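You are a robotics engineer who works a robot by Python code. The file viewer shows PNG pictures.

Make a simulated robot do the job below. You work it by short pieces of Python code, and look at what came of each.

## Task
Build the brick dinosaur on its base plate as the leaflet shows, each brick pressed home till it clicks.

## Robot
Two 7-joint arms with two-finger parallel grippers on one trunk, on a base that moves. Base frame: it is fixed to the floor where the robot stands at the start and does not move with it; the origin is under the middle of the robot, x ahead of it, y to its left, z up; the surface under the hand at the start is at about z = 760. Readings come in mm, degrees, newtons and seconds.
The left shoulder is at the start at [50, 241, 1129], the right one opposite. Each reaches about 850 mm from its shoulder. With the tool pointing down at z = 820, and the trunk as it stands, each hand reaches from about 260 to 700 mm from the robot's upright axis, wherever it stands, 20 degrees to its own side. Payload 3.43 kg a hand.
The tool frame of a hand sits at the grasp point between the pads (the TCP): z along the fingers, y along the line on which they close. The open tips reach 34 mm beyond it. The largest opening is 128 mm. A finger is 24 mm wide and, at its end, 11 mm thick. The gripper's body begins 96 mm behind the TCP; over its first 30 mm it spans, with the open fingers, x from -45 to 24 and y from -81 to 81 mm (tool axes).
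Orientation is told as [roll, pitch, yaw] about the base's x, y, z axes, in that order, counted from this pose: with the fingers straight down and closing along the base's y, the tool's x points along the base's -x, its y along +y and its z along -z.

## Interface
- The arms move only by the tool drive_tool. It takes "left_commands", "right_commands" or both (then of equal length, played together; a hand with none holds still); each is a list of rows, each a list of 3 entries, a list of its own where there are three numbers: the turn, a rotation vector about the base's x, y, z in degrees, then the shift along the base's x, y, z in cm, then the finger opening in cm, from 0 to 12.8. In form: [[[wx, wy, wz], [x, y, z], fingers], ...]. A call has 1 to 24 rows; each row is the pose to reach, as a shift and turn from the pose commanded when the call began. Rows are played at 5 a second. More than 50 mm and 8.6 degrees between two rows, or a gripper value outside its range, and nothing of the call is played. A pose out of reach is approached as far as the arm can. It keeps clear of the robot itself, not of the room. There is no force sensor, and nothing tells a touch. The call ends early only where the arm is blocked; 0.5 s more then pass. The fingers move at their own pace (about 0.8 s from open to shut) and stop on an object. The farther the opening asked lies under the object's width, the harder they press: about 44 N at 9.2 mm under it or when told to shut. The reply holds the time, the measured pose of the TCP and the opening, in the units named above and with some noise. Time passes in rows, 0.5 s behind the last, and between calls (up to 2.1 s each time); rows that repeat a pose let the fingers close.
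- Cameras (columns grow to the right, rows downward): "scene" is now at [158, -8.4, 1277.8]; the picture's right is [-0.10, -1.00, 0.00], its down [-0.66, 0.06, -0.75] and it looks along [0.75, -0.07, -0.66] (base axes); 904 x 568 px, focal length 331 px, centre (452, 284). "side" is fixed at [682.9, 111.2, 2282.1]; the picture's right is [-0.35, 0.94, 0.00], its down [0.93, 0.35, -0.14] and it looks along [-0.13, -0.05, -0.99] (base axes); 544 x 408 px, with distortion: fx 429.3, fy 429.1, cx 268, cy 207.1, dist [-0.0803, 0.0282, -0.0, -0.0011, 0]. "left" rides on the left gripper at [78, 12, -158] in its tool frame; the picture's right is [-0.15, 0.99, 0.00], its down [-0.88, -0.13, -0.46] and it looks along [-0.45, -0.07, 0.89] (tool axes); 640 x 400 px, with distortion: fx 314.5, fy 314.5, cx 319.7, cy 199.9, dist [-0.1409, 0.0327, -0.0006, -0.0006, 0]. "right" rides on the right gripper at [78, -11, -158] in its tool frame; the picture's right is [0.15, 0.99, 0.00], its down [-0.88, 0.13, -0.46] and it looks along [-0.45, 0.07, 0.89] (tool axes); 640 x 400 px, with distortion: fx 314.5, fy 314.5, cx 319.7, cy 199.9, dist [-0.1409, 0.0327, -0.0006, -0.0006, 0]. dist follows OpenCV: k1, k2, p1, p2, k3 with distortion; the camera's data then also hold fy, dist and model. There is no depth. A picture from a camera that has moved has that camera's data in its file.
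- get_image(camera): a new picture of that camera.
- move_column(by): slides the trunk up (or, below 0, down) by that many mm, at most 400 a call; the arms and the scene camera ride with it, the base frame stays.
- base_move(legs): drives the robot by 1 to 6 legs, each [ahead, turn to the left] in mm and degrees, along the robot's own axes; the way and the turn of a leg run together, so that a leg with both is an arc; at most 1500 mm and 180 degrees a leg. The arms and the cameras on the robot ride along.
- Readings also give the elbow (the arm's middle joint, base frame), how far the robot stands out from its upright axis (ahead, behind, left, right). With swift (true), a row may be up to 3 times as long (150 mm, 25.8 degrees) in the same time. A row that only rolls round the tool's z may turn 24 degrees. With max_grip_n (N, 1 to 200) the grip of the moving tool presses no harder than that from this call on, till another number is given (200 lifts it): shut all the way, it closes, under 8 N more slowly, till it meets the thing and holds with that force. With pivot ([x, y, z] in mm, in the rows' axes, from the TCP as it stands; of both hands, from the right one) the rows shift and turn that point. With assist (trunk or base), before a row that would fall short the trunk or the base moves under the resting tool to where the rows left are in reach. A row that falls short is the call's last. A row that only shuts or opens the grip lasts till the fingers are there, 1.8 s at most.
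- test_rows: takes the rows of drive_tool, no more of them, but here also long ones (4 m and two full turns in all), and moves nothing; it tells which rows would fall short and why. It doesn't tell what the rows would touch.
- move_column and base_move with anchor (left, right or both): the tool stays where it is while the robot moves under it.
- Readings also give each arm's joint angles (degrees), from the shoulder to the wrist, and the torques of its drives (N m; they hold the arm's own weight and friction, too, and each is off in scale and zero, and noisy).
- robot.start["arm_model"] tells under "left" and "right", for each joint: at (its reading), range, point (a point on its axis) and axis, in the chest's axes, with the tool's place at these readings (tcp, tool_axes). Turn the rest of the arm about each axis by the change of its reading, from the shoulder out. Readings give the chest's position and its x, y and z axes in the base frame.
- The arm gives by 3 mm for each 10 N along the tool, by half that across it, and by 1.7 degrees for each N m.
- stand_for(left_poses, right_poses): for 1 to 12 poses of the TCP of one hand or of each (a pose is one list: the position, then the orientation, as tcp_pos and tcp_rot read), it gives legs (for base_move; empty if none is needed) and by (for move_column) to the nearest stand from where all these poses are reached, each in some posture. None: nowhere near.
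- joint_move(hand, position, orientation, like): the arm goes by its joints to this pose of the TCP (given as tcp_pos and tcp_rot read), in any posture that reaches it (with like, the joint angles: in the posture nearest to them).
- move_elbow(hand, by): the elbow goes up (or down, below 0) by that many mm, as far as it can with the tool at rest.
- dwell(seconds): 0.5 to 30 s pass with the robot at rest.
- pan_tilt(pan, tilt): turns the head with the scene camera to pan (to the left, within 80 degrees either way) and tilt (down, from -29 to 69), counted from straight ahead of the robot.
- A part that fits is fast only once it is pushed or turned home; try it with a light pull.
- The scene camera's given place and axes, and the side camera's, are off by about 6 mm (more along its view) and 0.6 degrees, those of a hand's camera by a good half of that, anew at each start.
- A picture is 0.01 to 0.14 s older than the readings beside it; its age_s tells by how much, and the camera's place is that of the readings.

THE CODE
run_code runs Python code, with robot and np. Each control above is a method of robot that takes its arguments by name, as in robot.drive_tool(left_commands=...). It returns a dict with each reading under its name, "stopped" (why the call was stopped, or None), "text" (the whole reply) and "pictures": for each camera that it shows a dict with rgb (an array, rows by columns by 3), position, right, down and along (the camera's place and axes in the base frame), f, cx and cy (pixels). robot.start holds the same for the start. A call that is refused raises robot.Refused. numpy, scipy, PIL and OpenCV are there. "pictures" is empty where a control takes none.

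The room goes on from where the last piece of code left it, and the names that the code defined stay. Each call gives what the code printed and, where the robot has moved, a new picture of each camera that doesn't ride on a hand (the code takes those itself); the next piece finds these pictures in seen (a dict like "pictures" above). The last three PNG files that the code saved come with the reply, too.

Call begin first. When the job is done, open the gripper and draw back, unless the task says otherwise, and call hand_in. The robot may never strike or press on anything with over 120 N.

Request:
begin()

```text
The code runs in /workdir/runs/start0.
t: 0.0
left_tcp_pos: [301.0, 367.0, 1052.3]
left_tcp_rot: [0.0, 0.0, 0.0]
left_grip_width: 128.0
left_joint angles: [3.9, 105.5, 22.0, 123.9, -62.2, 101.6, -140.7]
left_joint torques: [4.66, 8.94, 4.08, -2.89, 0.0, 0.06, 0.03]
left_elbow: [62.5, 538.1, 1217.8]
right_tcp_pos: [292.0, -232.7, 1083.8]
right_tcp_rot: [0.1, 0.0, 0.0]
right_grip_width: 128.0
right_joint angles: [-10.7, 130.7, 42.0, 127.2, -42.9, 84.2, -125.9]
right_joint torques: [4.27, 6.34, 3.67, -3.31, 0.15, 0.01, -0.01]
right_elbow: [107.5, -465.7, 1334.9]
trunk travel left (down, up): [-300.0, 101.0]
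robot x, y, heading: [2.2, 0.2, -0.0]
stands out: [348.0, 280.0, 608.0, 538.0]
chest position: [0.4, 0.4, 1128.3]
chest axes: [[1.0, 0.0, 0.0], [0.0, 1.0, 0.0], [0.0, 0.0, 1.0]]
head pan, tilt: [-5.5, 41.4]
at 0 s; pictures: scene, side
```

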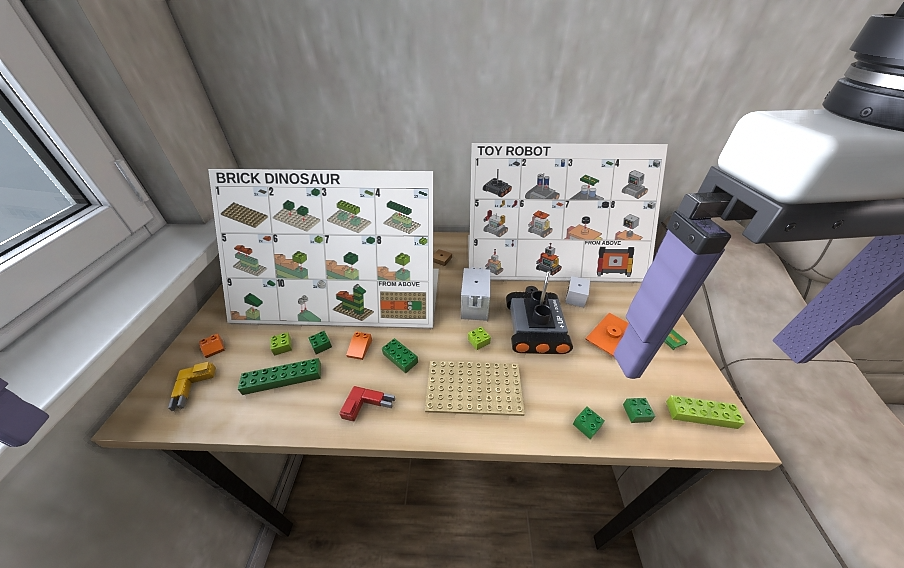

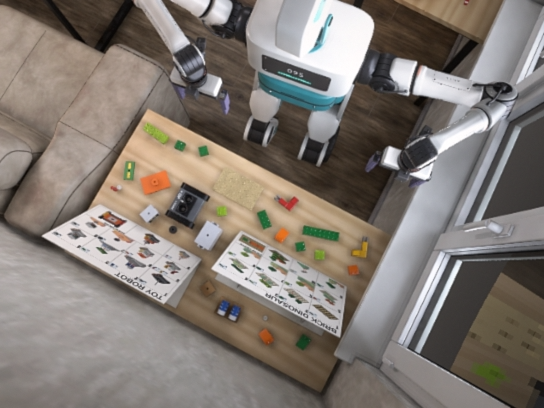

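```python
from PIL import Image
import cv2, json
print(robot.start.keys())
print(robot.start['arm_model'])
P=robot.start['pictures']
for k,v in P.items(): print(k,{a:b for a,b in v.items() if a!='rgb'})
def save(a,n,box=None,s=1):
    im=Image.fromarray(a)
    if box: im=im.crop(box)
    if s!=1: im=im.resize((int(im.width*s),int(im.height*s)),Image.LANCZOS)
    im.save(n)
save(P['scene']['rgb'],'a.png',(200,160,450,335),5)
for c in ['left','right']:
    r=robot.get_image(camera=c); save(r['pictures'][c]['rgb'],c+'.png',s=1.5)
    print({a:b for a,b in r['pictures'][c].items() if a!='rgb'})
```

```text
dict_keys(['stopped', 'text', 't', 'left_tcp_pos', 'left_tcp_rot', 'left_grip_width', 'left_joint angles', 'left_joint torques', 'left_elbow', 'right_tcp_pos', 'right_tcp_rot', 'right_grip_width', 'right_joint angles', 'right_joint torques', 'right_elbow', 'trunk travel left (down, up)', 'robot x, y, heading', 'stands out', 'chest position', 'chest axes', 'head pan, tilt', 'pictures', 'arm_model'])
{'left': {'at': [3.85, 105.53, 21.96, 123.86, -62.2, 101.62, -140.74], 'range': [[-66.0, 170.0], [-23.0, 147.0], [-147.0, 147.0], [2.0, 144.0], [-164.0, 164.0], [-115.0, 115.0], [-172.0, 172.0]], 'point': [[50.0, 176.7, 0.0], [50.0, 241.1, 0.0], [48.3, 330.8, 24.8], [62.4, 537.8, 91.2], [145.0, 493.2, 119.7], [299.7, 366.7, 160.8], [299.7, 366.7, 105.8]], 'axis': [[0.0, -1.0, 0.0], [0.9977, 0.0, 0.0672], [0.018, -0.9635, -0.2671], [0.4331, 0.2483, -0.8665], [-0.7584, 0.6199, -0.2014], [0.6329, 0.7742, 0.0], [0.0, 0.0, 1.0]], 'slides': [False, False, False, False, False, False, False], 'tcp': [299.7, 366.7, -75.2], 'tool_axes': [[-1.0, 0.0001, 0.0], [0.0001, 1.0, 0.0], [0.0, 0.0, -1.0]]}, 'right': {'at': [-10.66, 130.66, 42.02, 127.18, -42.91, 84.24, -125.88], 'range': [[-66.0,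 170.0], [-23.0, 147.0], [-147.0, 147.0], [2.0, 144.0], [-164.0, 164.0], [-115.0, 115.0], [-172.0, 172.0]], 'point': [[50.0, -176.8, 0.0], [50.0, -241.2, 0.0], [61.2, -311.7, 59.5], [103.8, -467.6, 205.7], [171.8, -397.1, 210.8], [290.8, -232.6, 190.6], [290.9, -232.6, 135.6]], 'axis': [[0.0, -1.0, 0.0], [-0.9827, 0.0, 0.185], [0.1205, -0.7586, 0.6403], [-0.5535, 0.484, 0.6777], [0.5837, 0.8059, -0.0989], [-0.8099, 0.5866, 0.0003], [0.0007, 0.0014, -1.0]], 'slides': [False, False, False, False, False, False, False], 'tcp': [291.0, -232.3, -45.4], 'tool_axes': [[-1.0, 0.0006, -0.0007], [0.0006, 1.0, 0.0014], [0.0007, 0.0014, -1.0]]}}
scene {'position': array([ 158. ,   -8.4, 1277.8]), 'right': array([-0.0951, -0.9955,  0.    ]), 'down': array([-0.6589,  0.0629, -0.7496]), 'along': array([ 0.7462, -0.0713, -0.6619]), 'f': 330.6, 'cx': 452.0, 'cy': 284.0, 'age_s': 0.048}
right {'position': array([ 214.5, -243.5, 1242.3]), 'right': array([-0.1455,  0.9893,  0.003 ]), 'down': array([0.88  , 0.128 , 0.4573]), 'along': array([ 0.4521,  0.0692, -0.8893]), 'f': 314.5, 'cx': 319.7, 'cy': 199.9, 'fy': 314.5, 'dist': array([-0.1409,  0.0327, -0.0006, -0.0006,  0.    ]), 'model': 'radial', 'age_s': 0.027}
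left {'position': array([ 222.5,  377.6, 1212.3]), 'right': array([ 1.469e-01,  9.891e-01, -1.000e-04]), 'down': array([ 0.8802, -0.1307,  0.4562]), 'along': array([ 0.4512, -0.0671, -0.8899]), 'f': 314.5, 'cx': 319.7, 'cy': 199.9, 'fy': 314.5, 'dist': array([-0.1409,  0.0327, -0.0006, -0.0006,  0.    ]), 'model': 'radial', 'age_s': 0.046}
side {'position': array([ 682.9,  111.2, 2282.1]), 'right': array([-0.3486,  0.9373,  0.    ]), 'down': array([ 0.9283,  0.3452, -0.1378]), 'along': array([-0.1292, -0.048 , -0.9905]), 'f': 429.3, 'cx': 268.0, 'cy': 207.1, 'fy': 429.1, 'dist': array([-0.0803,  0.0282, -0.    , -0.0011,  0.    ]), 'model': 'radial', 'age_s': 0.044}
{'position': array([ 222.5,  377.6, 1212.3]), 'right': array([ 1.469e-01,  9.891e-01, -1.000e-04]), 'down': array([ 0.8802, -0.1307,  0.4562]), 'along': array([ 0.4512, -0.0671, -0.8899]), 'f': 314.5, 'cx': 319.7, 'cy': 199.9, 'fy': 314.5, 'dist': array([-0.1409,  0.0327, -0.0006, -0.0006,  0.    ]), 'model': 'radial', 'age_s': 0.046}
{'position': array([ 214.5, -243.5, 1242.3]), 'right': array([-0.1455,  0.9893,  0.003 ]), 'down': array([0.88  , 0.128 , 0.4573]), 'along': array([ 0.4521,  0.0692, -0.8893]), 'f': 314.5, 'cx': 319.7, 'cy': 199.9, 'fy': 314.5, 'dist': array([-0.1409,  0.0327, -0.0006, -0.0006,  0.    ]), 'model': 'radial', 'age_s': 0.027}
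at 0 s; pictures: a.png, left.png, right.png
```

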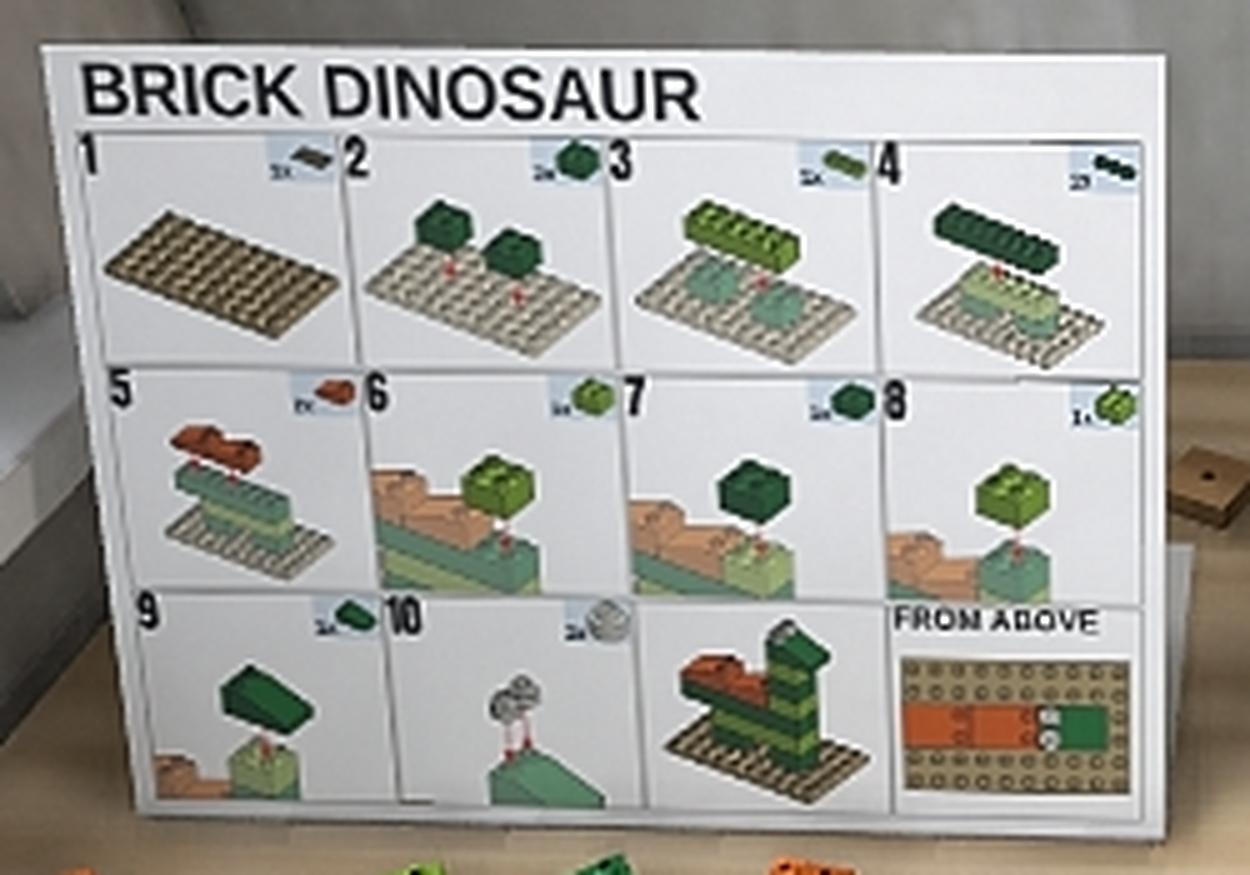

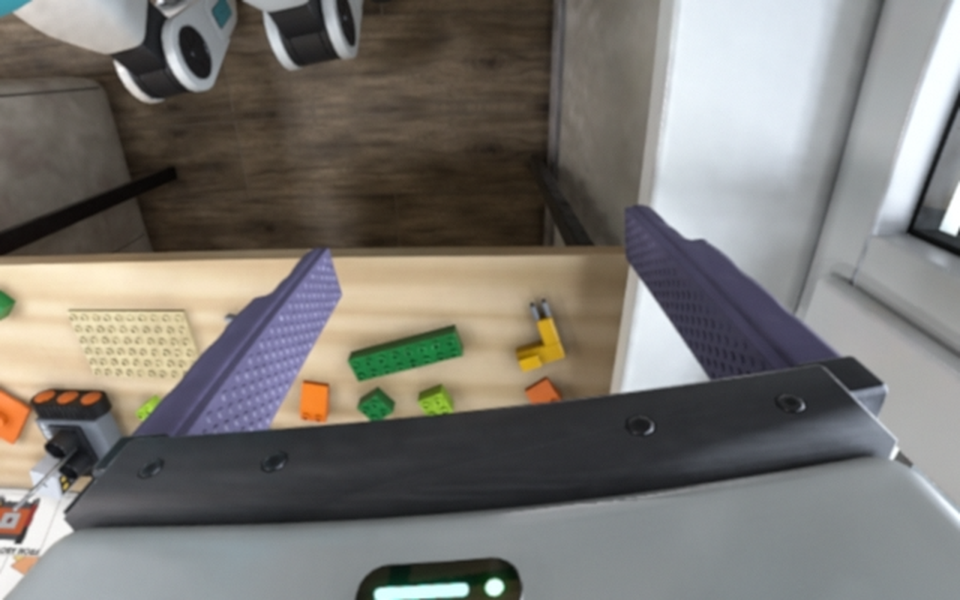

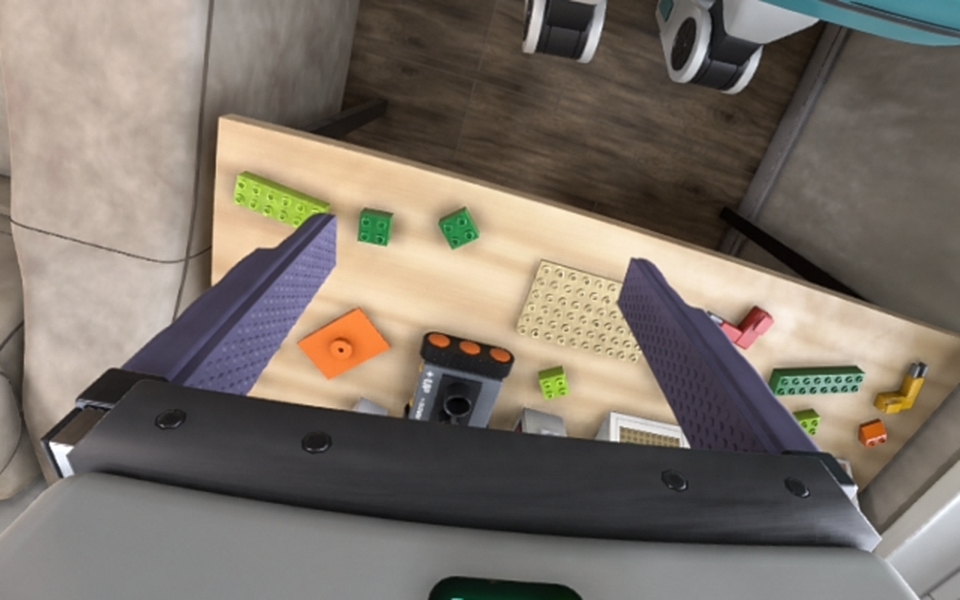

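```python
save(P['side']['rgb'],'a.png',(80,100,400,400),4)
save(P['scene']['rgb'],'b.png',(140,240,480,450),4)
save(P['scene']['rgb'],'c.png',(420,230,780,460),4)
```

```text
at 0 s; pictures: a.png, b.png, c.png
```

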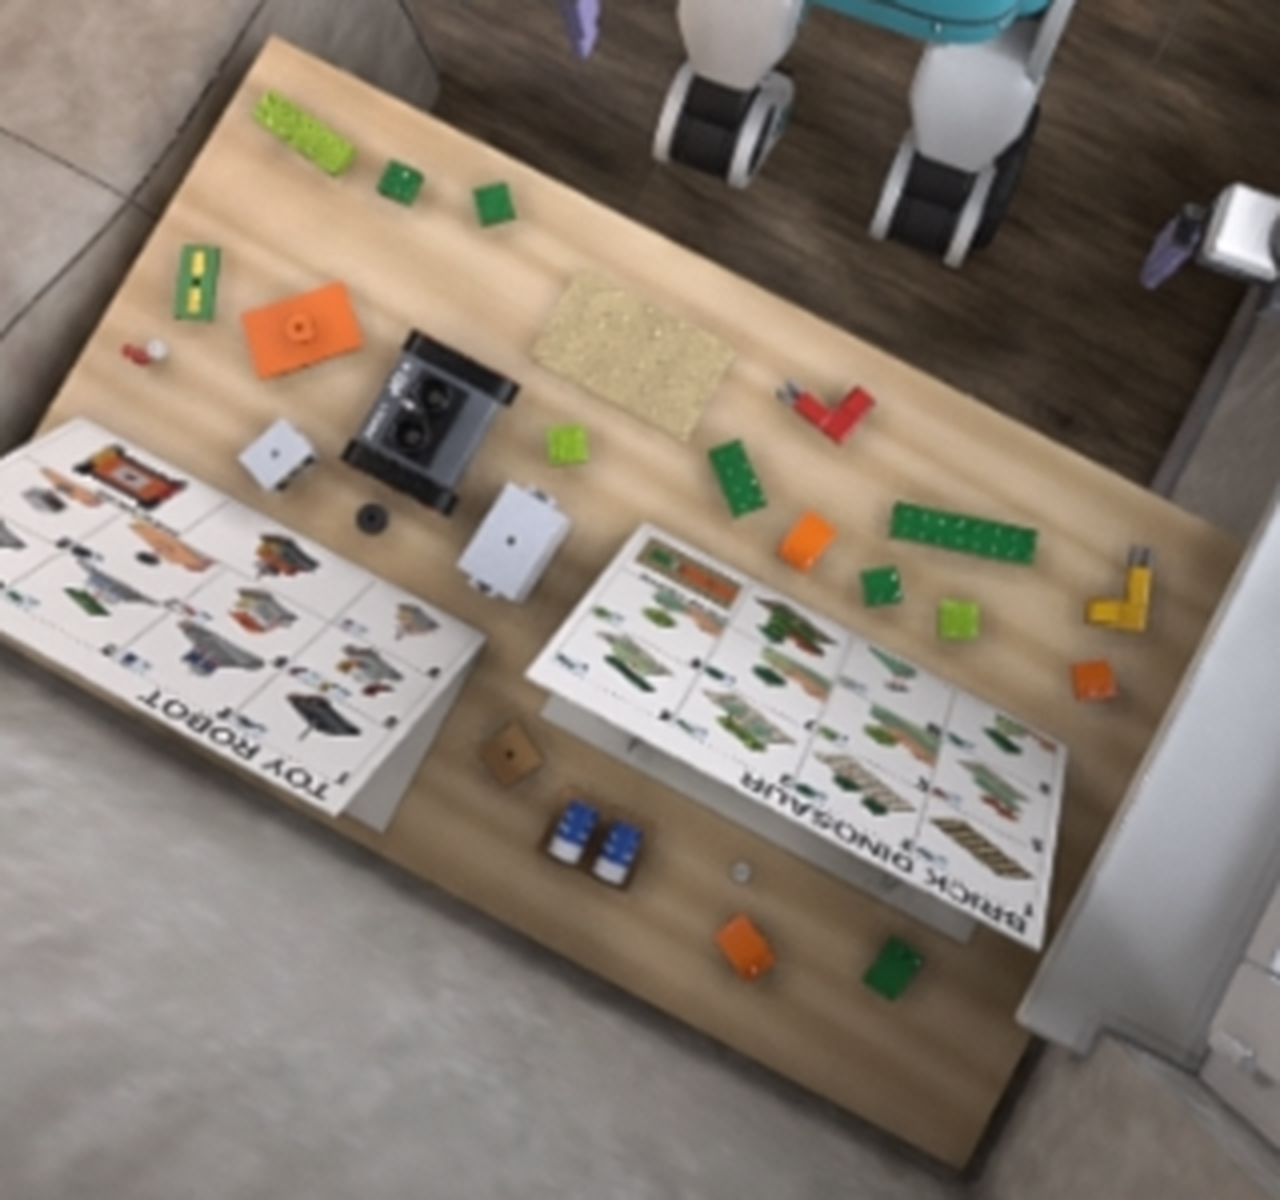

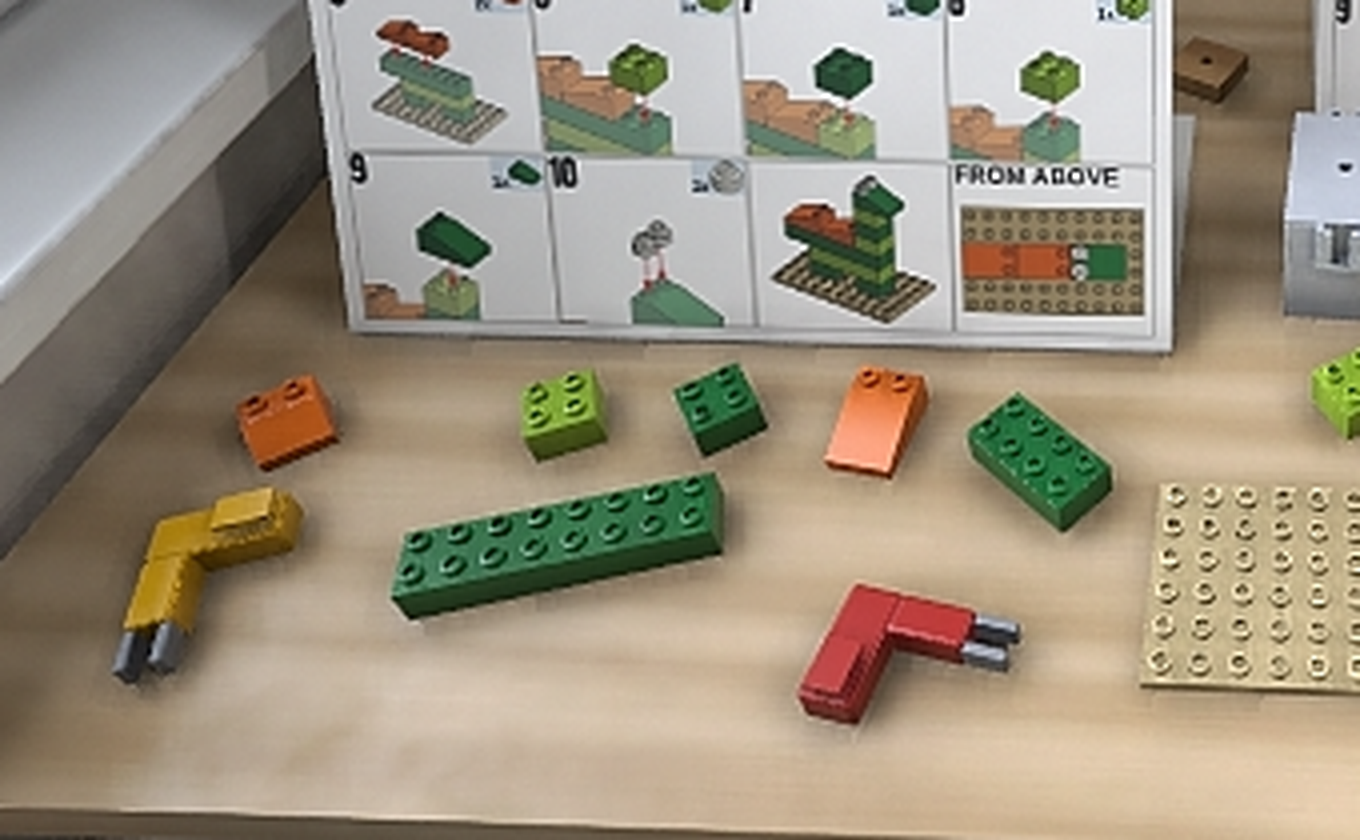

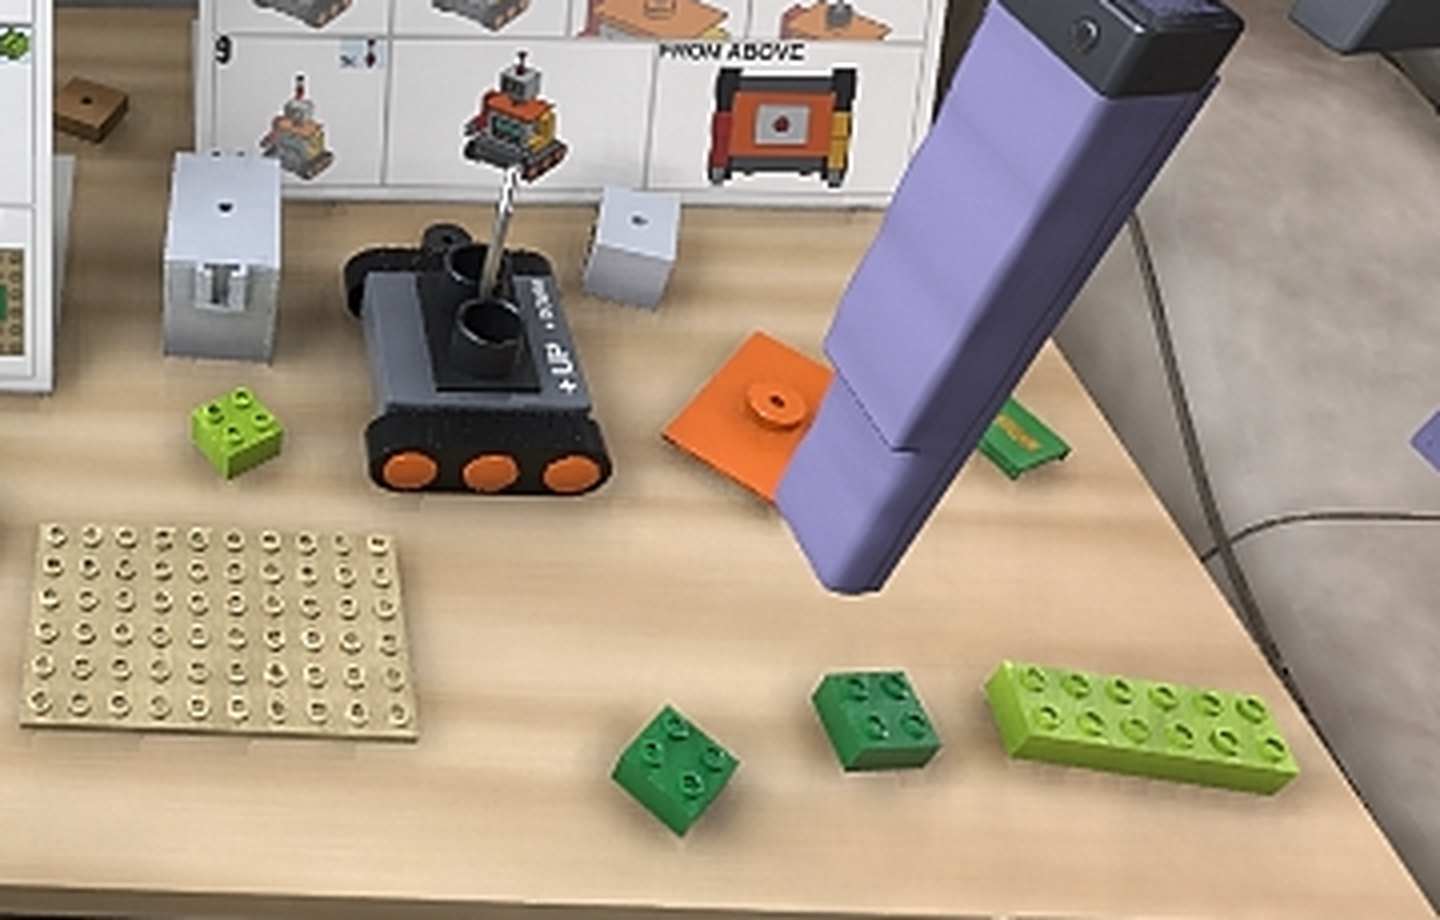

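```python
from scipy.spatial.transform import Rotation as Rot
np.set_printoptions(precision=2,suppress=True,linewidth=160)
def Kd(c):
    K=np.array([[c['f'],0,c['cx']],[0,c.get('fy',c['f']),c['cy']],[0,0,1.]])
    return K,np.array(c.get('dist',np.zeros(5)),float)
def camR(c):
    R=np.array([c['right'],c['down'],c['along']],float).T
    u,s,vt=np.linalg.svd(R); return u@vt
def ray(c,uv):
    K,d=Kd(c)
    n=cv2.undistortPointsIter(np.array(uv,float).reshape(-1,1,2),K,d,None,None,(cv2.TERM_CRITERIA_COUNT|cv2.TERM_CRITERIA_EPS,50,1e-9)).reshape(-1,2)
    v=np.c_[n,np.ones(len(n))]@camR(c).T
    return v/np.linalg.norm(v,axis=1,keepdims=True)
def onz(c,uv,z):
    v=ray(c,uv); p=np.array(c['position'],float)
    return p+v*((z-p[2])/v[:,2])[:,None]
def proj(c,X):
    K,d=Kd(c); X=(np.array(X,float).reshape(-1,3)-c['position'])@camR(c)
    return cv2.projectPoints(X,np.zeros(3),np.zeros(3),K,d)[0].reshape(-1,2)
def tri(obs):
    A=np.zeros((3,3));b=np.zeros(3)
    for c,uv in obs:
        v=ray(c,uv)[0];M=np.eye(3)-np.outer(v,v);A+=M;b+=M@c['position']
    X=np.linalg.solve(A,b)
    return X,[np.linalg.norm(proj(c,X)[0]-uv) for c,uv in obs]
S=P['side'];C=P['scene']
sd=lambda u,v:(80+u/4-.375,100+v/4-.375)
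for n,uv in dict(lime6=(303,132),g2a=(400,182),g2b=(494,204),l2a=(567,444),g4=(737,478),or3=(806,540),g2c=(881,586),l2b=(958,620),g8=(963,533),or2=(1093,680),orB=(745,946),gsl=(893,967),eye=(741,872),white=(157,350),red=(132,354),batt=(595,845),wood=(511,753)).items():
    print(n,onz(S,sd(*uv),775))
for n,uv in dict(p1=(580,270),p2=(738,352),p3=(688,440),p4=(532,355),t1=(272,36),t2=(965,1170),t3=(1235,545)).items(): print(n,onz(S,sd(*uv),760))
for n,a,b in [('TL',(1040,948),(208.5,169)),('TR',(527,677),(433,171)),('BL',(1066,747),(227.5,323)),('BR',(644,524),(433,328)),('robTL',(335,815),(471,143)),('robBL',(485,637),(469,277))]:
    print(n,tri([(S,sd(*a)),(C,b)]))
print(onz(C,[(430,361),(519,363),(524,415),(425,411),(92,441),(780,463)],760))
```

```text
lime6 [[ 371.92 -443.91  775.  ]]
g2a [[ 385.02 -342.07  775.  ]]
g2b [[ 374.59 -253.99  775.  ]]
l2a [[ 555.73 -112.28  775.  ]]
g4 [[531.61  39.43 775.  ]]
or3 [[561.85 115.44 775.  ]]
g2c [[576.88 191.01 775.  ]]
l2b [[581.4  264.38 775.  ]]
g8 [[507.97 242.97 775.  ]]
or2 [[589.7  392.89 775.  ]]
orB [[907.27 187.06 775.  ]]
gsl [[879.94 312.1  775.  ]]
eye [[849.93 162.   775.  ]]
white [[ 605.29 -490.09  775.  ]]
red [[ 616.59 -510.11  775.  ]]
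batt [[872.47  36.16 775.  ]]
wood [[824.78 -60.2  775.  ]]
p1 [[ 401.84 -161.31  760.  ]]
p2 [[422.82  -0.38 760.  ]]
p3 [[513.35 -14.31 760.  ]]
p4 [[ 490.05 -173.49  760.  ]]
t1 [[ 292.8  -513.25  760.  ]]
t2 [[1021.58  430.92  760.  ]]
t3 [[431.77 476.75 760.  ]]
TL (array([ 795.47,  376.03, 1033.42]), [np.float64(1.7746370579337747), np.float64(3.2600154096431426)])
TR (array([ 745.69,  -34.67, 1034.36]), [np.float64(1.7012804635105927), np.float64(2.690638214724256)])
BL (array([649.39, 394.42, 777.03]), [np.float64(1.7099471764720628), np.float64(3.528348476437258)])
BR (array([597.8 , -17.6 , 774.29]), [np.float64(1.5532537516570943), np.float64(2.7367009603595287)])
robTL (array([ 886.46, -126.04, 1034.85]), [np.float64(2.4342700061608062), np.float64(3.242464321668061)])
robBL (array([ 739.39, -110.32,  781.29]), [np.float64(1.9178154062971633), np.float64(2.860232693706977)])
[[ 528.83   -2.45  760.  ]
 [ 508.62 -167.25  760.  ]
 [ 408.77 -150.5   760.  ]
 [ 431.03   10.23  760.  ]
 [ 431.09  521.96  760.  ]
 [ 301.11 -505.41  760.  ]]
at 0 s; pictures: none, as the robot has not moved
```

```python
import pickle
R0=np.diag([-1.,1,-1])
def Rof(rpy): return Rot.from_euler('xyz',rpy,degrees=True).as_matrix()@R0
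def rpyof(R): return Rot.from_matrix(R@R0).as_euler('xyz',degrees=True)
last=robot.start
def upd(r):
    global last
    last=r; return r
def pose(h,r=None):
    r=r or last
    return np.array(r[h+'_tcp_pos'],float),Rof(r[h+'_tcp_rot'])
CMD={h:list(pose(h)) for h in ('left','right')}
GR={'left':128.,'right':128.}
def resync(h=None):
    for k in ([h] if h else ['left','right']): CMD[k]=list(pose(k))
def mkrows(h,pts,step=35,ang=7):
    # pts: list of (pos,R,grip); gives absolute poses
    p,R=CMD[h]; out=[]
    for (q,Q,g) in pts:
        q=np.array(q,float)
        rv=Rot.from_matrix(Q@R.T).as_rotvec()
        n=max(1,int(np.ceil(max(np.linalg.norm(q-p)/step,np.degrees(np.linalg.norm(rv))/ang)-1e-6)))
        for i in range(1,n+1):
            out.append((p+(q-p)*i/n,Rot.from_rotvec(rv*i/n).as_matrix()@R,g))
        p,R=q,Q
    return out
def rel(h,rows):
    p,R=CMD[h]
    return [[list(map(float,np.degrees(Rot.from_matrix(Q@R.T).as_rotvec()))),list(map(float,(q-p)/10)),float(g)/10] for q,Q,g in rows]
def play(h,rows,quiet=False,**kw):
    for i in range(0,len(rows),24):
        ch=rows[i:i+24]
        r=upd(robot.drive_tool(**{h+'_commands':rel(h,ch)},**kw))
        GR[h]=ch[-1][2]
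        if r['stopped']:
            print('STOPPED',r['stopped']); print(r['text']); resync(h); raise RuntimeError('stopped')
        CMD[h]=[ch[-1][0],ch[-1][1]]
        if np.linalg.norm(pose(h)[0]-CMD[h][0])>25:
            print(r['text']); resync(h); raise RuntimeError('short')
    if not quiet: st(h)
    return r
def st(h):
    print(h,'t',last['t'],np.array(last[h+'_tcp_pos']),np.array(last[h+'_tcp_rot']),'err',pose(h)[0]-CMD[h][0],'grip',last[h+'_grip_width'],'q',np.array(last[h+'_joint angles']))
def toR(h,o):
    if o is None: return CMD[h][1]
    o=np.array(o,float); return o if o.shape==(3,3) else Rof(o)
def mv(h,p=None,o=None,g=None,step=35,ang=7,hold=0,quiet=False,**kw):
    p=CMD[h][0] if p is None else p
    rows=mkrows(h,[(p,toR(h,o),GR[h] if g is None else g)],step,ang)
    return play(h,rows+[rows[-1]]*hold,quiet,**kw)
def test(h,pts):
    rows=[(np.array(p,float),toR(h,o),GR[h]) for p,o in pts]
    r=robot.test_rows(**{h+'_commands':rel(h,rows)}); print(r['text']); return r
SHOTS=[]
def shot(c,name=None,s=2,box=None):
    r=upd(robot.get_image(camera=c)); pic=r['pictures'][c]
    d=dict(pic); d['cam']=c; d['r']={k:v for k,v in r.items() if k not in('pictures',)}
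    SHOTS.append(d); d['i']=len(SHOTS)-1
    if name: save(pic['rgb'],name,box,s)
    return d
r=robot.get_image(camera='right'); print(r['text'])
test('right',[((520,-430,980),(0,0,0))])
test('right',[((470,-80,900),(0,0,0)),((470,-80,900),(0,0,90))])
test('right',[((470,-80,900),(0,0,0)),((470,-80,900),(0,0,-90))])
test('left',[((470,-80,900),(0,0,0)),((470,-80,900),(0,0,-97))])
test('left',[((470,-80,900),(0,0,0)),((470,-80,900),(0,0,83))])
print(robot.stand_for(left_poses=[[880,312,800,0,0,0]]))
```

```text
taken
every row is in reach
right hand would fall short: row 1, 2 (row 1: joint 1, 2 at its end (1 is at the shoulder); short by 85.0 mm and 0.0 degrees; another posture of the arm reaches the last pose; with assist the robot looks for a place from which the rows are in reach)
right hand would fall short: row 1, 2 (row 1: joint 1, 2 at its end (1 is at the shoulder); short by 85.0 mm and 0.0 degrees; another posture of the arm reaches the last pose; with assist the robot looks for a place from which the rows are in reach)
left hand would fall short: row 1, 2 (row 1: joint 1, 2 at its end (1 is at the shoulder); short by 216.0 mm and 0.0 degrees; another posture of the arm reaches the last pose; with assist the robot looks for a place from which the rows are in reach)
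left hand would fall short: row 1, 2 (row 1: joint 1, 2 at its end (1 is at the shoulder); short by 216.0 mm and 0.0 degrees; another posture of the arm reaches the last pose; with assist the robot looks for a place from which the rows are in reach)
{'stopped': None, 'text': 'legs: [[0.0, 56.3], [270.4, 0.0], [0.0, -116.3]]\nby: -100.0', 'legs': [[0.0, 56.3], [270.4, 0.0], [0.0, -116.3]], 'by': -100.0, 'pictures': {}}
at 0 s; pictures: scene, side
```

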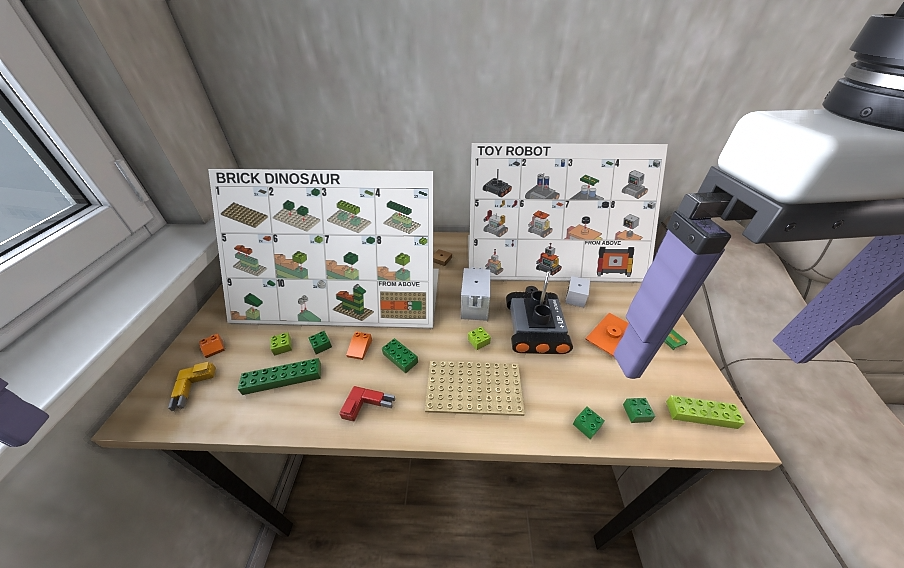

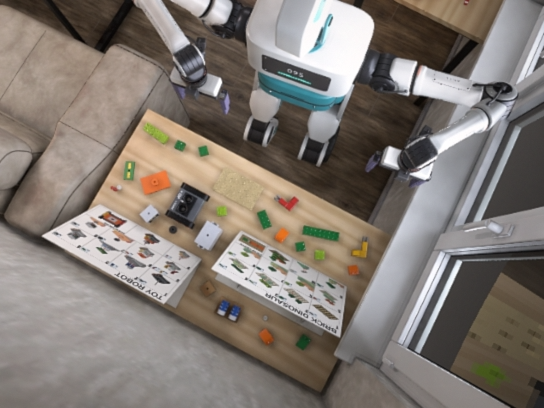

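```python
print(r.keys())
def shot(c,name=None,s=2,box=None):
    r=robot.get_image(camera=c); pic=r['pictures'][c]
    d=dict(pic); d['cam']=c; d['r']={k:v for k,v in last.items() if k not in('pictures',)}
    d['cmd']={k:[v[0].copy(),v[1].copy()] for k,v in CMD.items()}
    SHOTS.append(d); d['i']=len(SHOTS)-1
    if name: save(pic['rgb'],name,box,s)
    return d
AM=robot.start['arm_model']
def chest(r=None):
    r=r or last
    return np.array(r['chest position'],float),np.array(r['chest axes'],float).T
def fk(h,q,ch=None):
    m=AM[h];R=np.eye(3);t=np.zeros(3);pts=[];axs=[]
    for i in range(7):
        a=np.array(m['axis'][i]);a=a/np.linalg.norm(a);p=np.array(m['point'][i])
        pts.append(R@p+t);axs.append(R@a)
        Ri=Rot.from_rotvec(a*np.radians(q[i]-m['at'][i])).as_matrix()
        t=t+R@(p-Ri@p);R=R@Ri
    cp,cR=ch or chest()
    T=np.array(m['tool_axes']).T
    return cp+cR@(R@np.array(m['tcp'])+t),cR@R@T,np.array(pts)@cR.T+cp,np.array(axs)@cR.T
def ik(h,p,R,q0,ch=None,it=80,marg=2):
    rg=np.array(AM[h]['range']);q=np.array(q0,float)
    for _ in range(it):
        x,Q,pts,ax=fk(h,q,ch)
        e=np.r_[p-x,200*Rot.from_matrix(R@Q.T).as_rotvec()]
        if np.linalg.norm(e)<.3: return q
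        J=np.r_[np.cross(ax,x-pts).T,200*ax.T]
        dq=np.degrees(J.T@np.linalg.solve(J@J.T+100*np.eye(6),e))
        dq*=min(1,20/np.abs(dq).max())
        q=np.clip(q+dq,rg[:,0]+marg,rg[:,1]-marg)
    return None
def iks(h,p,o,n=40,ch=None,show=6):
    rg=np.array(AM[h]['range']);out=[];rs=np.random.RandomState(0)
    for i in range(n):
        q=ik(h,np.array(p,float),toR(h,o),rs.uniform(rg[:,0],rg[:,1]),ch)
        if q is not None: out.append((np.minimum(q-rg[:,0],rg[:,1]-q).min(),q))
    out.sort(key=lambda a:-a[0])
    for m,q in out[:show]: print(' marg %.0f'%m,q.round(0),'elbow',fk(h,q,ch)[2][3].round(0))
    return out
for h in('left','right'):
  for yaw in (-97,0,83):
    print(h,yaw); iks(h,(470,-80,830),(0,0,yaw),show=4)
mv('right',(520,-430,960),(0,0,0))
d=shot('right','r.png')
```

```text
dict_keys(['stopped', 'text', 'taken', 'pictures'])
left -97
 marg 18 [ 74.  -5. -79.  66.  71. -94. -28.] elbow [ 347.  194. 1049.]
 marg 15 [  69.   -7.  -71.   66.   62. -100.  -30.] elbow [ 338.  187. 1025.]
 marg 10 [ 106.  -13. -128.   66.  -55.   62.  148.] elbow [ 341.  157. 1199.]
 marg 9 [  62.  -10.  -61.   66.   50. -106.  -34.] elbow [323. 172. 995.]
left 0
 marg 18 [  85.   -5.  -94.   66.  -93.   84. -109.] elbow [ 356.  197. 1097.]
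 marg 18 [  88.   -5. -100.   66.  -87.   80. -108.] elbow [ 357.  194. 1117.]
 marg 18 [  89.   -5. -101.   67.   93.  -80.   72.] elbow [ 357.  194. 1118.]
 marg 17 [  72.   -6.  -76.   66. -113.   97. -111.] elbow [ 344.  192. 1039.]
left 83
 marg 18 [ 87.  -5. -98.  67. -90.  82. -25.] elbow [ 357.  195. 1110.]
 marg 17 [  93.   -6. -107.   67.  -80.   75.  -26.] elbow [ 356.  189. 1138.]
 marg 17 [ 70.  -6. -73.  66.  64. -98. 151.] elbow [ 341.  189. 1030.]
 marg 12 [  65.   -8.  -66.   66.   56. -103.  148.] elbow [ 331.  180. 1009.]
right -97
 marg 30 [ 102.   20. -117.   92.  -79.   67.  -16.] elbow [ 344. -328. 1180.]
 marg 14 [  67.   22.  -70.   92. -112.  101.  -19.] elbow [ 324. -338. 1017.]
 marg 8 [  60.   19.  -61.   92.   61. -107.  158.] elbow [ 315. -326.  989.]
 marg 8 [ 116.    9. -139.   92.  -57.   50.  -24.] elbow [ 334. -274. 1251.]
right 0
 marg 37 [  91.   23. -103.   92.  -89.   78. -112.] elbow [ 343. -345. 1130.]
 marg 35 [ 89.  24. -99.  92.  88. -80.  68.] elbow [ 342. -347. 1118.]
 marg 17 [  70.   23.  -75.   92. -108.   98. -115.] elbow [ 328. -343. 1033.]
 marg 13 [  65.   21.  -68.   92. -113.  102. -117.] elbow [ 322. -336. 1011.]
right 83
 marg 13 [ 113.   12. -133.   92.  -64.   54.  159.] elbow [ 338. -292. 1233.]
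 marg 9 [  61.   20.  -63.   92.   62. -106.  -21.] elbow [ 316. -328.  993.]
 marg 7 [  90.   23. -101.   92.  -90.   79.  165.] elbow [ 343. -346. 1125.]
 marg 5 [  57.   17.  -57.   92.   57. -110.  -24.] elbow [ 309. -317.  975.]
right t 2.5 [ 520.3 -430.2  960.3] [0.2 0.1 0. ] err [ 0.3 -0.2  0.3] grip 128.0 q [ -50.   132.4   34.    73.9  -57.5   76.5 -170.7]
at 2 s; pictures: scene, side, r.png
```

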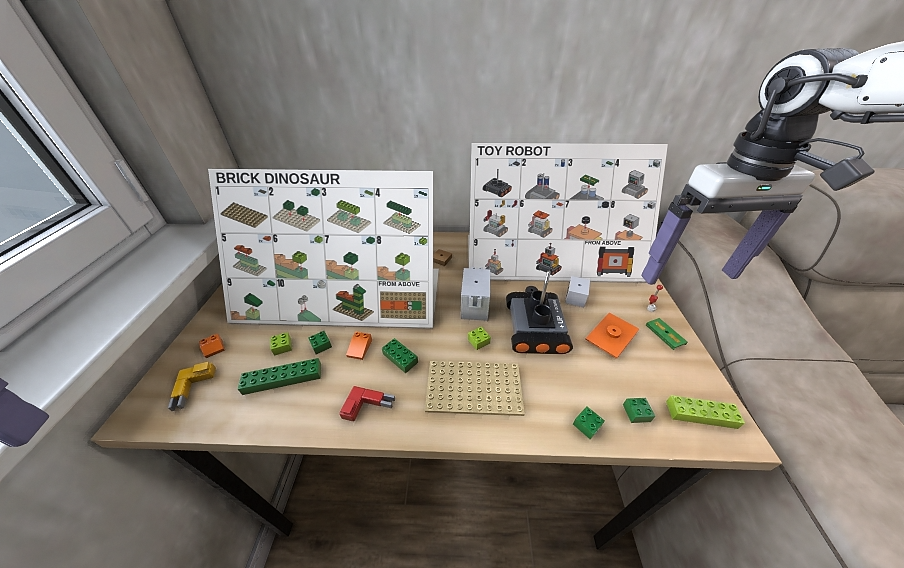

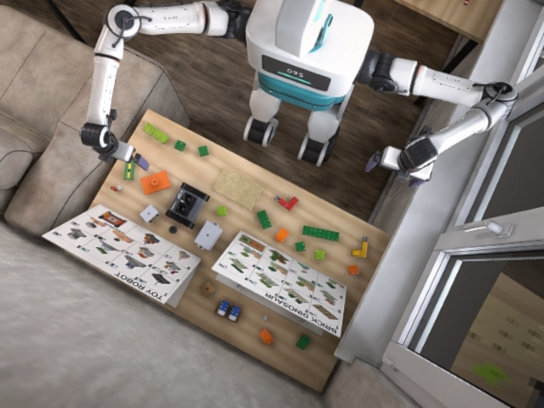

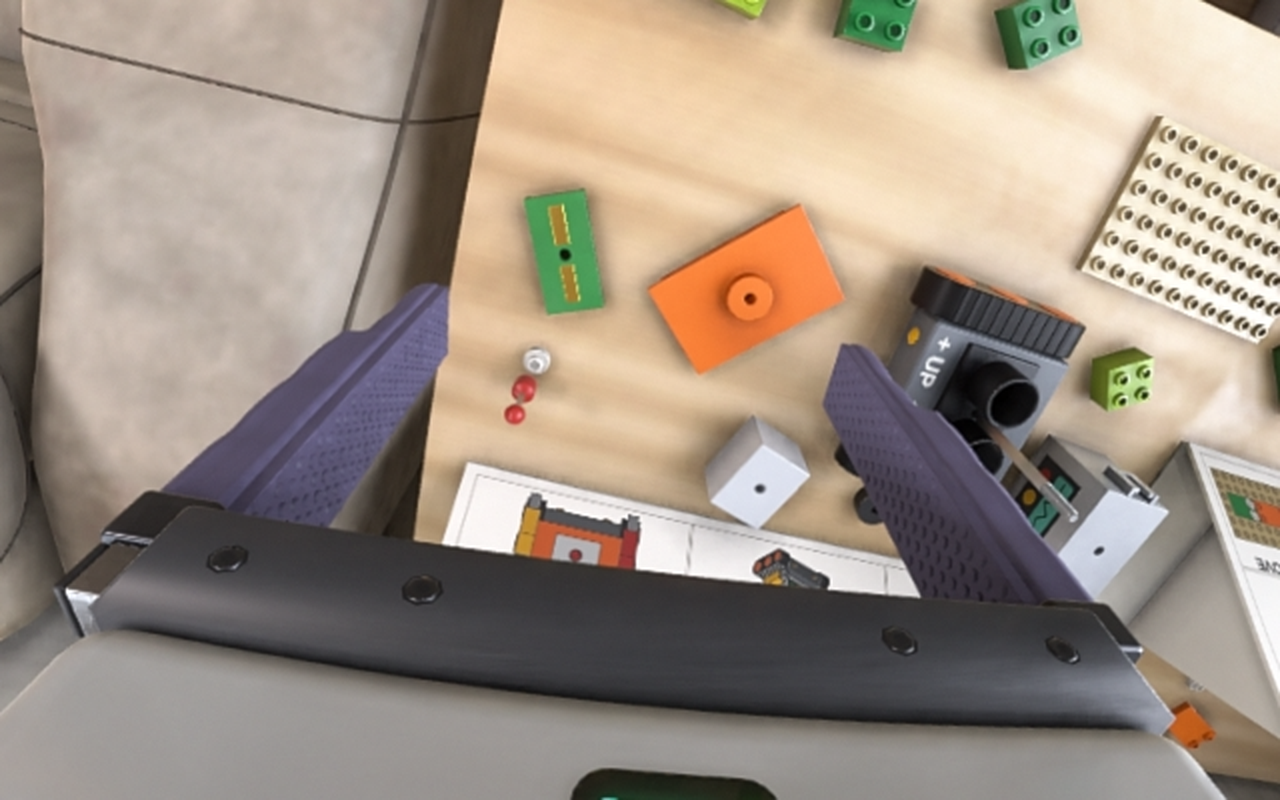

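```python
save(d['rgb'],'a.png',(220,150,320,230),10)
mv('right',(330,-370,1080),(0,0,0))
o=iks('right',(330,-370,1080),(0,0,0),n=60,show=12)
o2=iks('left',(330,330,1080),(0,0,0),n=60,show=12)
```

```text
right t 4.4 [ 327.7 -370.6 1079.4] [ 0.  -0.3  0. ] err [-2.3 -0.6 -0.6] grip 128.0 q [  -3.8  112.4   28.1  115.8  -59.3   99.7 -145.1]
 marg 15 [  -5.  113.   29.  115.  121. -100.   35.] elbow [  79. -523. 1255.]
 marg 12 [ -10.  110.   36.  115.  119. -103.   36.] elbow [  86. -528. 1240.]
 marg 10 [ -14.  108.   41.  115.  -62.  105. -143.] elbow [  91. -531. 1231.]
 marg 10 [ -14.  108.   42.  115.  118. -105.   38.] elbow [  92. -532. 1229.]
 marg 8 [  7. 139.   1. 115. 138. -78.  17.] elbow [  42. -445. 1362.]
 marg 7 [ 157.   74. -128.  115.  -64.  108. -141.] elbow [ 100. -535. 1214.]
 marg 4 [ -32.  104.   63.  115.  115. -111.   41.] elbow [ 108. -537. 1202.]
 marg 3 [167. -17. 139. 115.  23.  67. 132.] elbow [ 135. -164. 1416.]
 marg 3 [ 144.   76. -112.  115.  115. -112.   41.] elbow [ 111. -538. 1197.]
 marg 2 [ -40.  103.   72.  115.  114. -113.   42.] elbow [ 113. -538. 1193.]
 marg 2 [ 139.   77. -106.  115.  -66.  113. -138.] elbow [ 114. -538. 1191.]
 marg 2 [162. -21. 134. 115.  29.  70. 126.] elbow [ 154. -143. 1404.]
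 marg 22 [ -7. 120.  31. 118. 126. -93.  39.] elbow [  88.  506. 1286.]
 marg 19 [-11. 117.  35. 118. 124. -96.  41.] elbow [  95.  512. 1273.]
 marg 19 [ -11.  117.   36.  118.  -56.   96. -139.] elbow [  95.  513. 1272.]
 marg 17 [-13. 116.  39. 118. 123. -98.  42.] elbow [  99.  516. 1265.]
 marg 11 [ 152.   70. -122.  118.  -60.  104. -134.] elbow [ 118.  526. 1231.]
 marg 10 [ -29.  110.   59.  118.  119. -105.   47.] elbow [ 119.  527. 1230.]
 marg 8 [ 146.   71. -115.  118.  -61.  107. -133.] elbow [ 125.  528. 1221.]
 marg 8 [ -36.  109.   67.  118.  118. -107.   48.] elbow [ 127.  529. 1218.]
 marg 7 [ 140.   72. -109.  118.  118. -108.   48.] elbow [ 130.  529. 1213.]
 marg 5 [ 136.   72. -104.  118.  -63.  110. -131.] elbow [ 134.  530. 1207.]
 marg 2 [  4. 145.   4. 118. 144. -74.  20.] elbow [  50.  418. 1383.]
 marg 2 [  4. 145.   4. 118. 144. -74.  20.] elbow [  50.  418. 1383.]
at 4 s; pictures: scene, side, a.png
```

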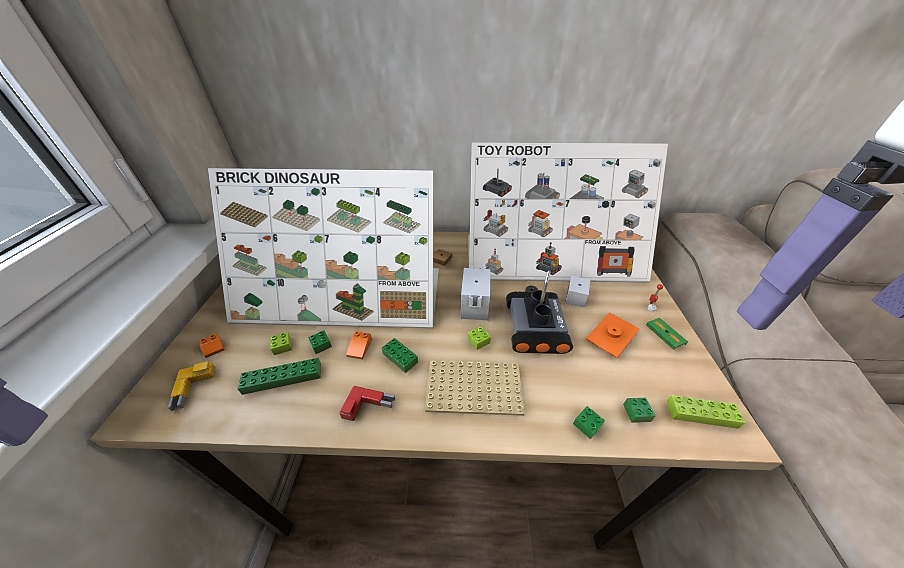

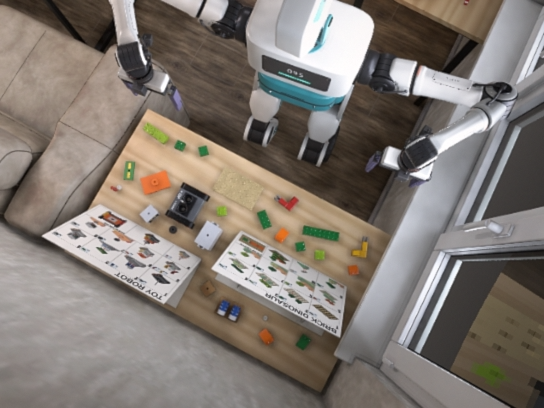

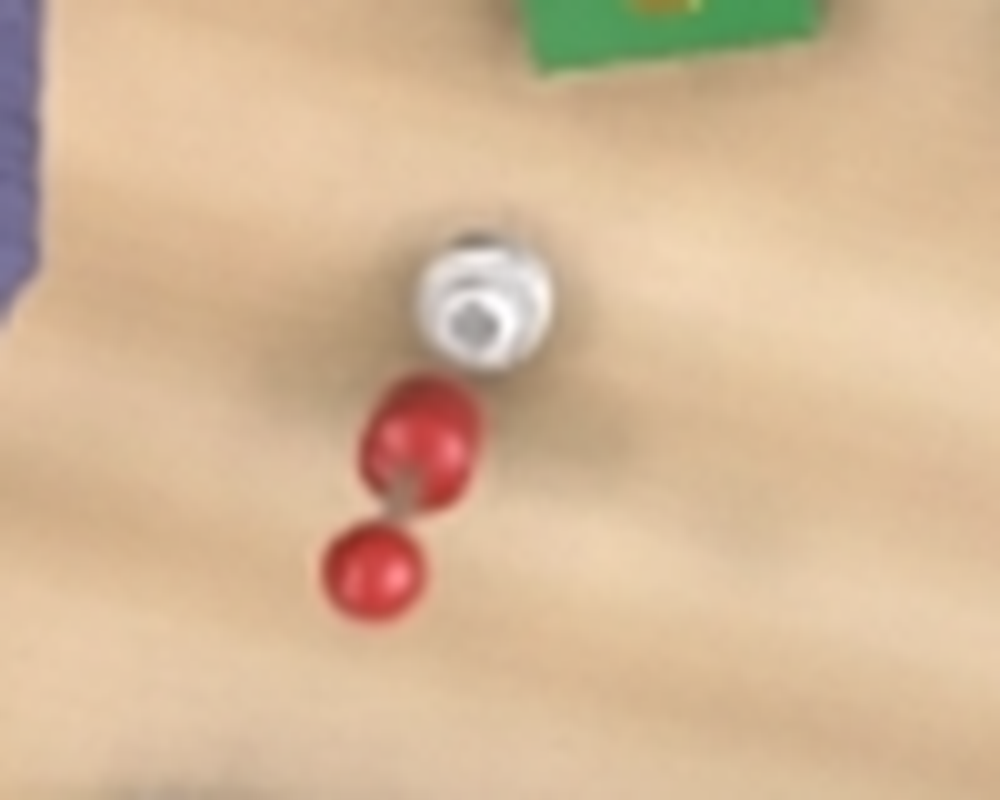

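```python
def simpath(h,q1,q0=None,n=10):
    q0=np.array(last[h+'_joint angles']) if q0 is None else q0
    for s in np.linspace(0,1,n+1):
        x,R,pts,_=fk(h,q0+(q1-q0)*s); print(x.round(0),'z',R[:,2].round(2),'elbow',pts[3].round(0),'wrist',pts[5].round(0))
o=iks('right',(400,-350,1000),(0,0,0),n=60,show=12)
q1=ik('right',np.array([400,-350,1000.]),Rof([0,0,0]),[120,55,-115,110,-70,95,-130]);print(q1)
simpath('right',q1)
```

```text
marg 27 [-29. 120.  34. 110. 115. -83.  34.] elbow [ 143. -504. 1264.]
 marg 27 [-36. 116.  45. 110. 111. -88.  37.] elbow [ 148. -515. 1237.]
 marg 24 [-25. 123.  28. 110. 118. -80.  33.] elbow [ 141. -496. 1280.]
 marg 24 [-25. 123.  28. 110. 118. -79.  33.] elbow [ 141. -495. 1282.]
 marg 22 [ 136.   67. -125.  110.  -72.   92. -142.] elbow [ 153. -520. 1217.]
 marg 22 [ 135.   67. -124.  110.  -72.   93. -142.] elbow [ 153. -521. 1215.]
 marg 21 [-23. 126.  24. 110. 120. -77.  31.] elbow [ 139. -488. 1294.]
 marg 21 [ 133.   68. -121.  110.  107.  -94.   39.] elbow [ 154. -522. 1211.]
 marg 17 [ 123.   70. -109.  110.  -75.   98. -140.] elbow [ 160. -525. 1191.]
 marg 14 [-18. 133.  15. 110. 127. -70.  27.] elbow [ 137. -464. 1326.]
 marg 8 [  95.   70.  -75.  110.  -81.  107. -138.] elbow [ 174. -525. 1143.]
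 marg 6 [ -16.  141.    8.  110.  -45.   64. -159.] elbow [ 137. -433. 1356.]
[ 126.7    69.09 -113.27  110.24  -74.38   96.29 -140.6 ]
[ 328. -370. 1079.] z [ 0.01 -0.   -1.  ] elbow [  76. -524. 1253.] wrist [ 327. -370. 1315.]
[ 323. -394. 1068.] z [ 0.03  0.06 -1.  ] elbow [  53. -534. 1230.] wrist [ 317. -409. 1304.]
[ 321. -407. 1052.] z [ 0.04  0.13 -0.99] elbow [  41. -542. 1203.] wrist [ 311. -438. 1286.]
[ 324. -408. 1033.] z [ 0.05  0.2  -0.98] elbow [  40. -548. 1176.] wrist [ 312. -456. 1264.]
[ 332. -399. 1016.] z [ 0.05  0.26 -0.96] elbow [  49. -551. 1153.] wrist [ 321. -461. 1244.]
[ 343. -384. 1002.] z [ 0.03  0.3  -0.95] elbow [  66. -551. 1136.] wrist [ 336. -455. 1227.]
[ 356. -367.  992.] z [ 0.01  0.3  -0.95] elbow [  88. -549. 1129.] wrist [ 353. -438. 1217.]
[ 369. -350.  987.] z [-0.01  0.28 -0.96] elbow [ 112. -545. 1132.] wrist [ 370. -416. 1214.]
[ 381. -340.  987.] z [-0.02  0.21 -0.98] elbow [ 134. -540. 1145.] wrist [ 385. -390. 1217.]
[ 391. -339.  991.] z [-0.01  0.12 -0.99] elbow [ 150. -532. 1168.] wrist [ 395. -367. 1225.]
[ 400. -350. 1000.] z [ 0.  0. -1.] elbow [ 158. -524. 1198.] wrist [ 400. -350. 1236.]
at 4 s; pictures: none, as the robot has not moved
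```

```python
def jm(h,p,o,like):
    r=upd(robot.joint_move(hand=h,position=list(map(float,p)),orientation=list(map(float,o)),like=list(map(float,like))))
    if r['stopped']: print(r['text']); resync(h); raise RuntimeError('stopped')
    CMD[h]=[np.array(p,float),Rof(o)]; st(h)
jm('right',(400,-350,1000),(0,0,0),q1)
mv('right',(450,-80,930),(0,0,-7))
d=shot('right','r.png'); print(last['text'])
```

```text
right t 9.0 [ 401.1 -349.3  999.9] [ 0.1  0.1 -0.2] err [ 1.1  0.7 -0.1] grip 128.0 q [ 121.6   69.6 -107.7  110.2  -75.7   97.6 -140.1]
right t 11.3 [447.4 -78.4 928.8] [-0.3  0.1 -6.9] err [-2.6  1.6 -1.2] grip 128.0 q [ 109.5   23.6 -107.6   97.8  -73.3   78.9 -103.3]
t: 11.3
left_tcp_pos: [300.8, 366.9, 1052.5]
left_tcp_rot: [0.0, 0.0, 0.0]
left_grip_width: 128.0
left_joint angles: [3.7, 105.7, 22.4, 123.6, -62.0, 101.8, -140.8]
left_joint torques: [5.05, 8.18, 4.05, -2.91, 0.02, 0.09, 0.04]
left_elbow: [65.0, 536.4, 1220.3]
right_tcp_pos: [447.4, -78.4, 928.8]
right_tcp_rot: [-0.3, 0.1, -6.9]
right_grip_width: 128.0
right_joint angles: [109.5, 23.6, -107.6, 97.8, -73.3, 78.9, -103.3]
right_joint torques: [10.82, 0.12, 6.3, -1.45, 0.09, 0.02, 0.0]
right_elbow: [327.4, -347.4, 1219.7]
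right joints allow a turn about the tool's z of: [300.0, -70.0]
trunk travel left (down, up): [-300.0, 101.0]
robot x, y, heading: [2.2, 0.2, -0.0]
stands out: [493.0, 280.0, 608.0, 412.0]
chest position: [-0.3, -0.7, 1126.4]
chest axes: [[1.0, 0.0, 0.0001], [0.0, 1.0, 0.0002], [-0.0001, -0.0002, 1.0]]
head pan, tilt: [-5.5, 41.4]
at 11 s; pictures: scene, side, r.png
```

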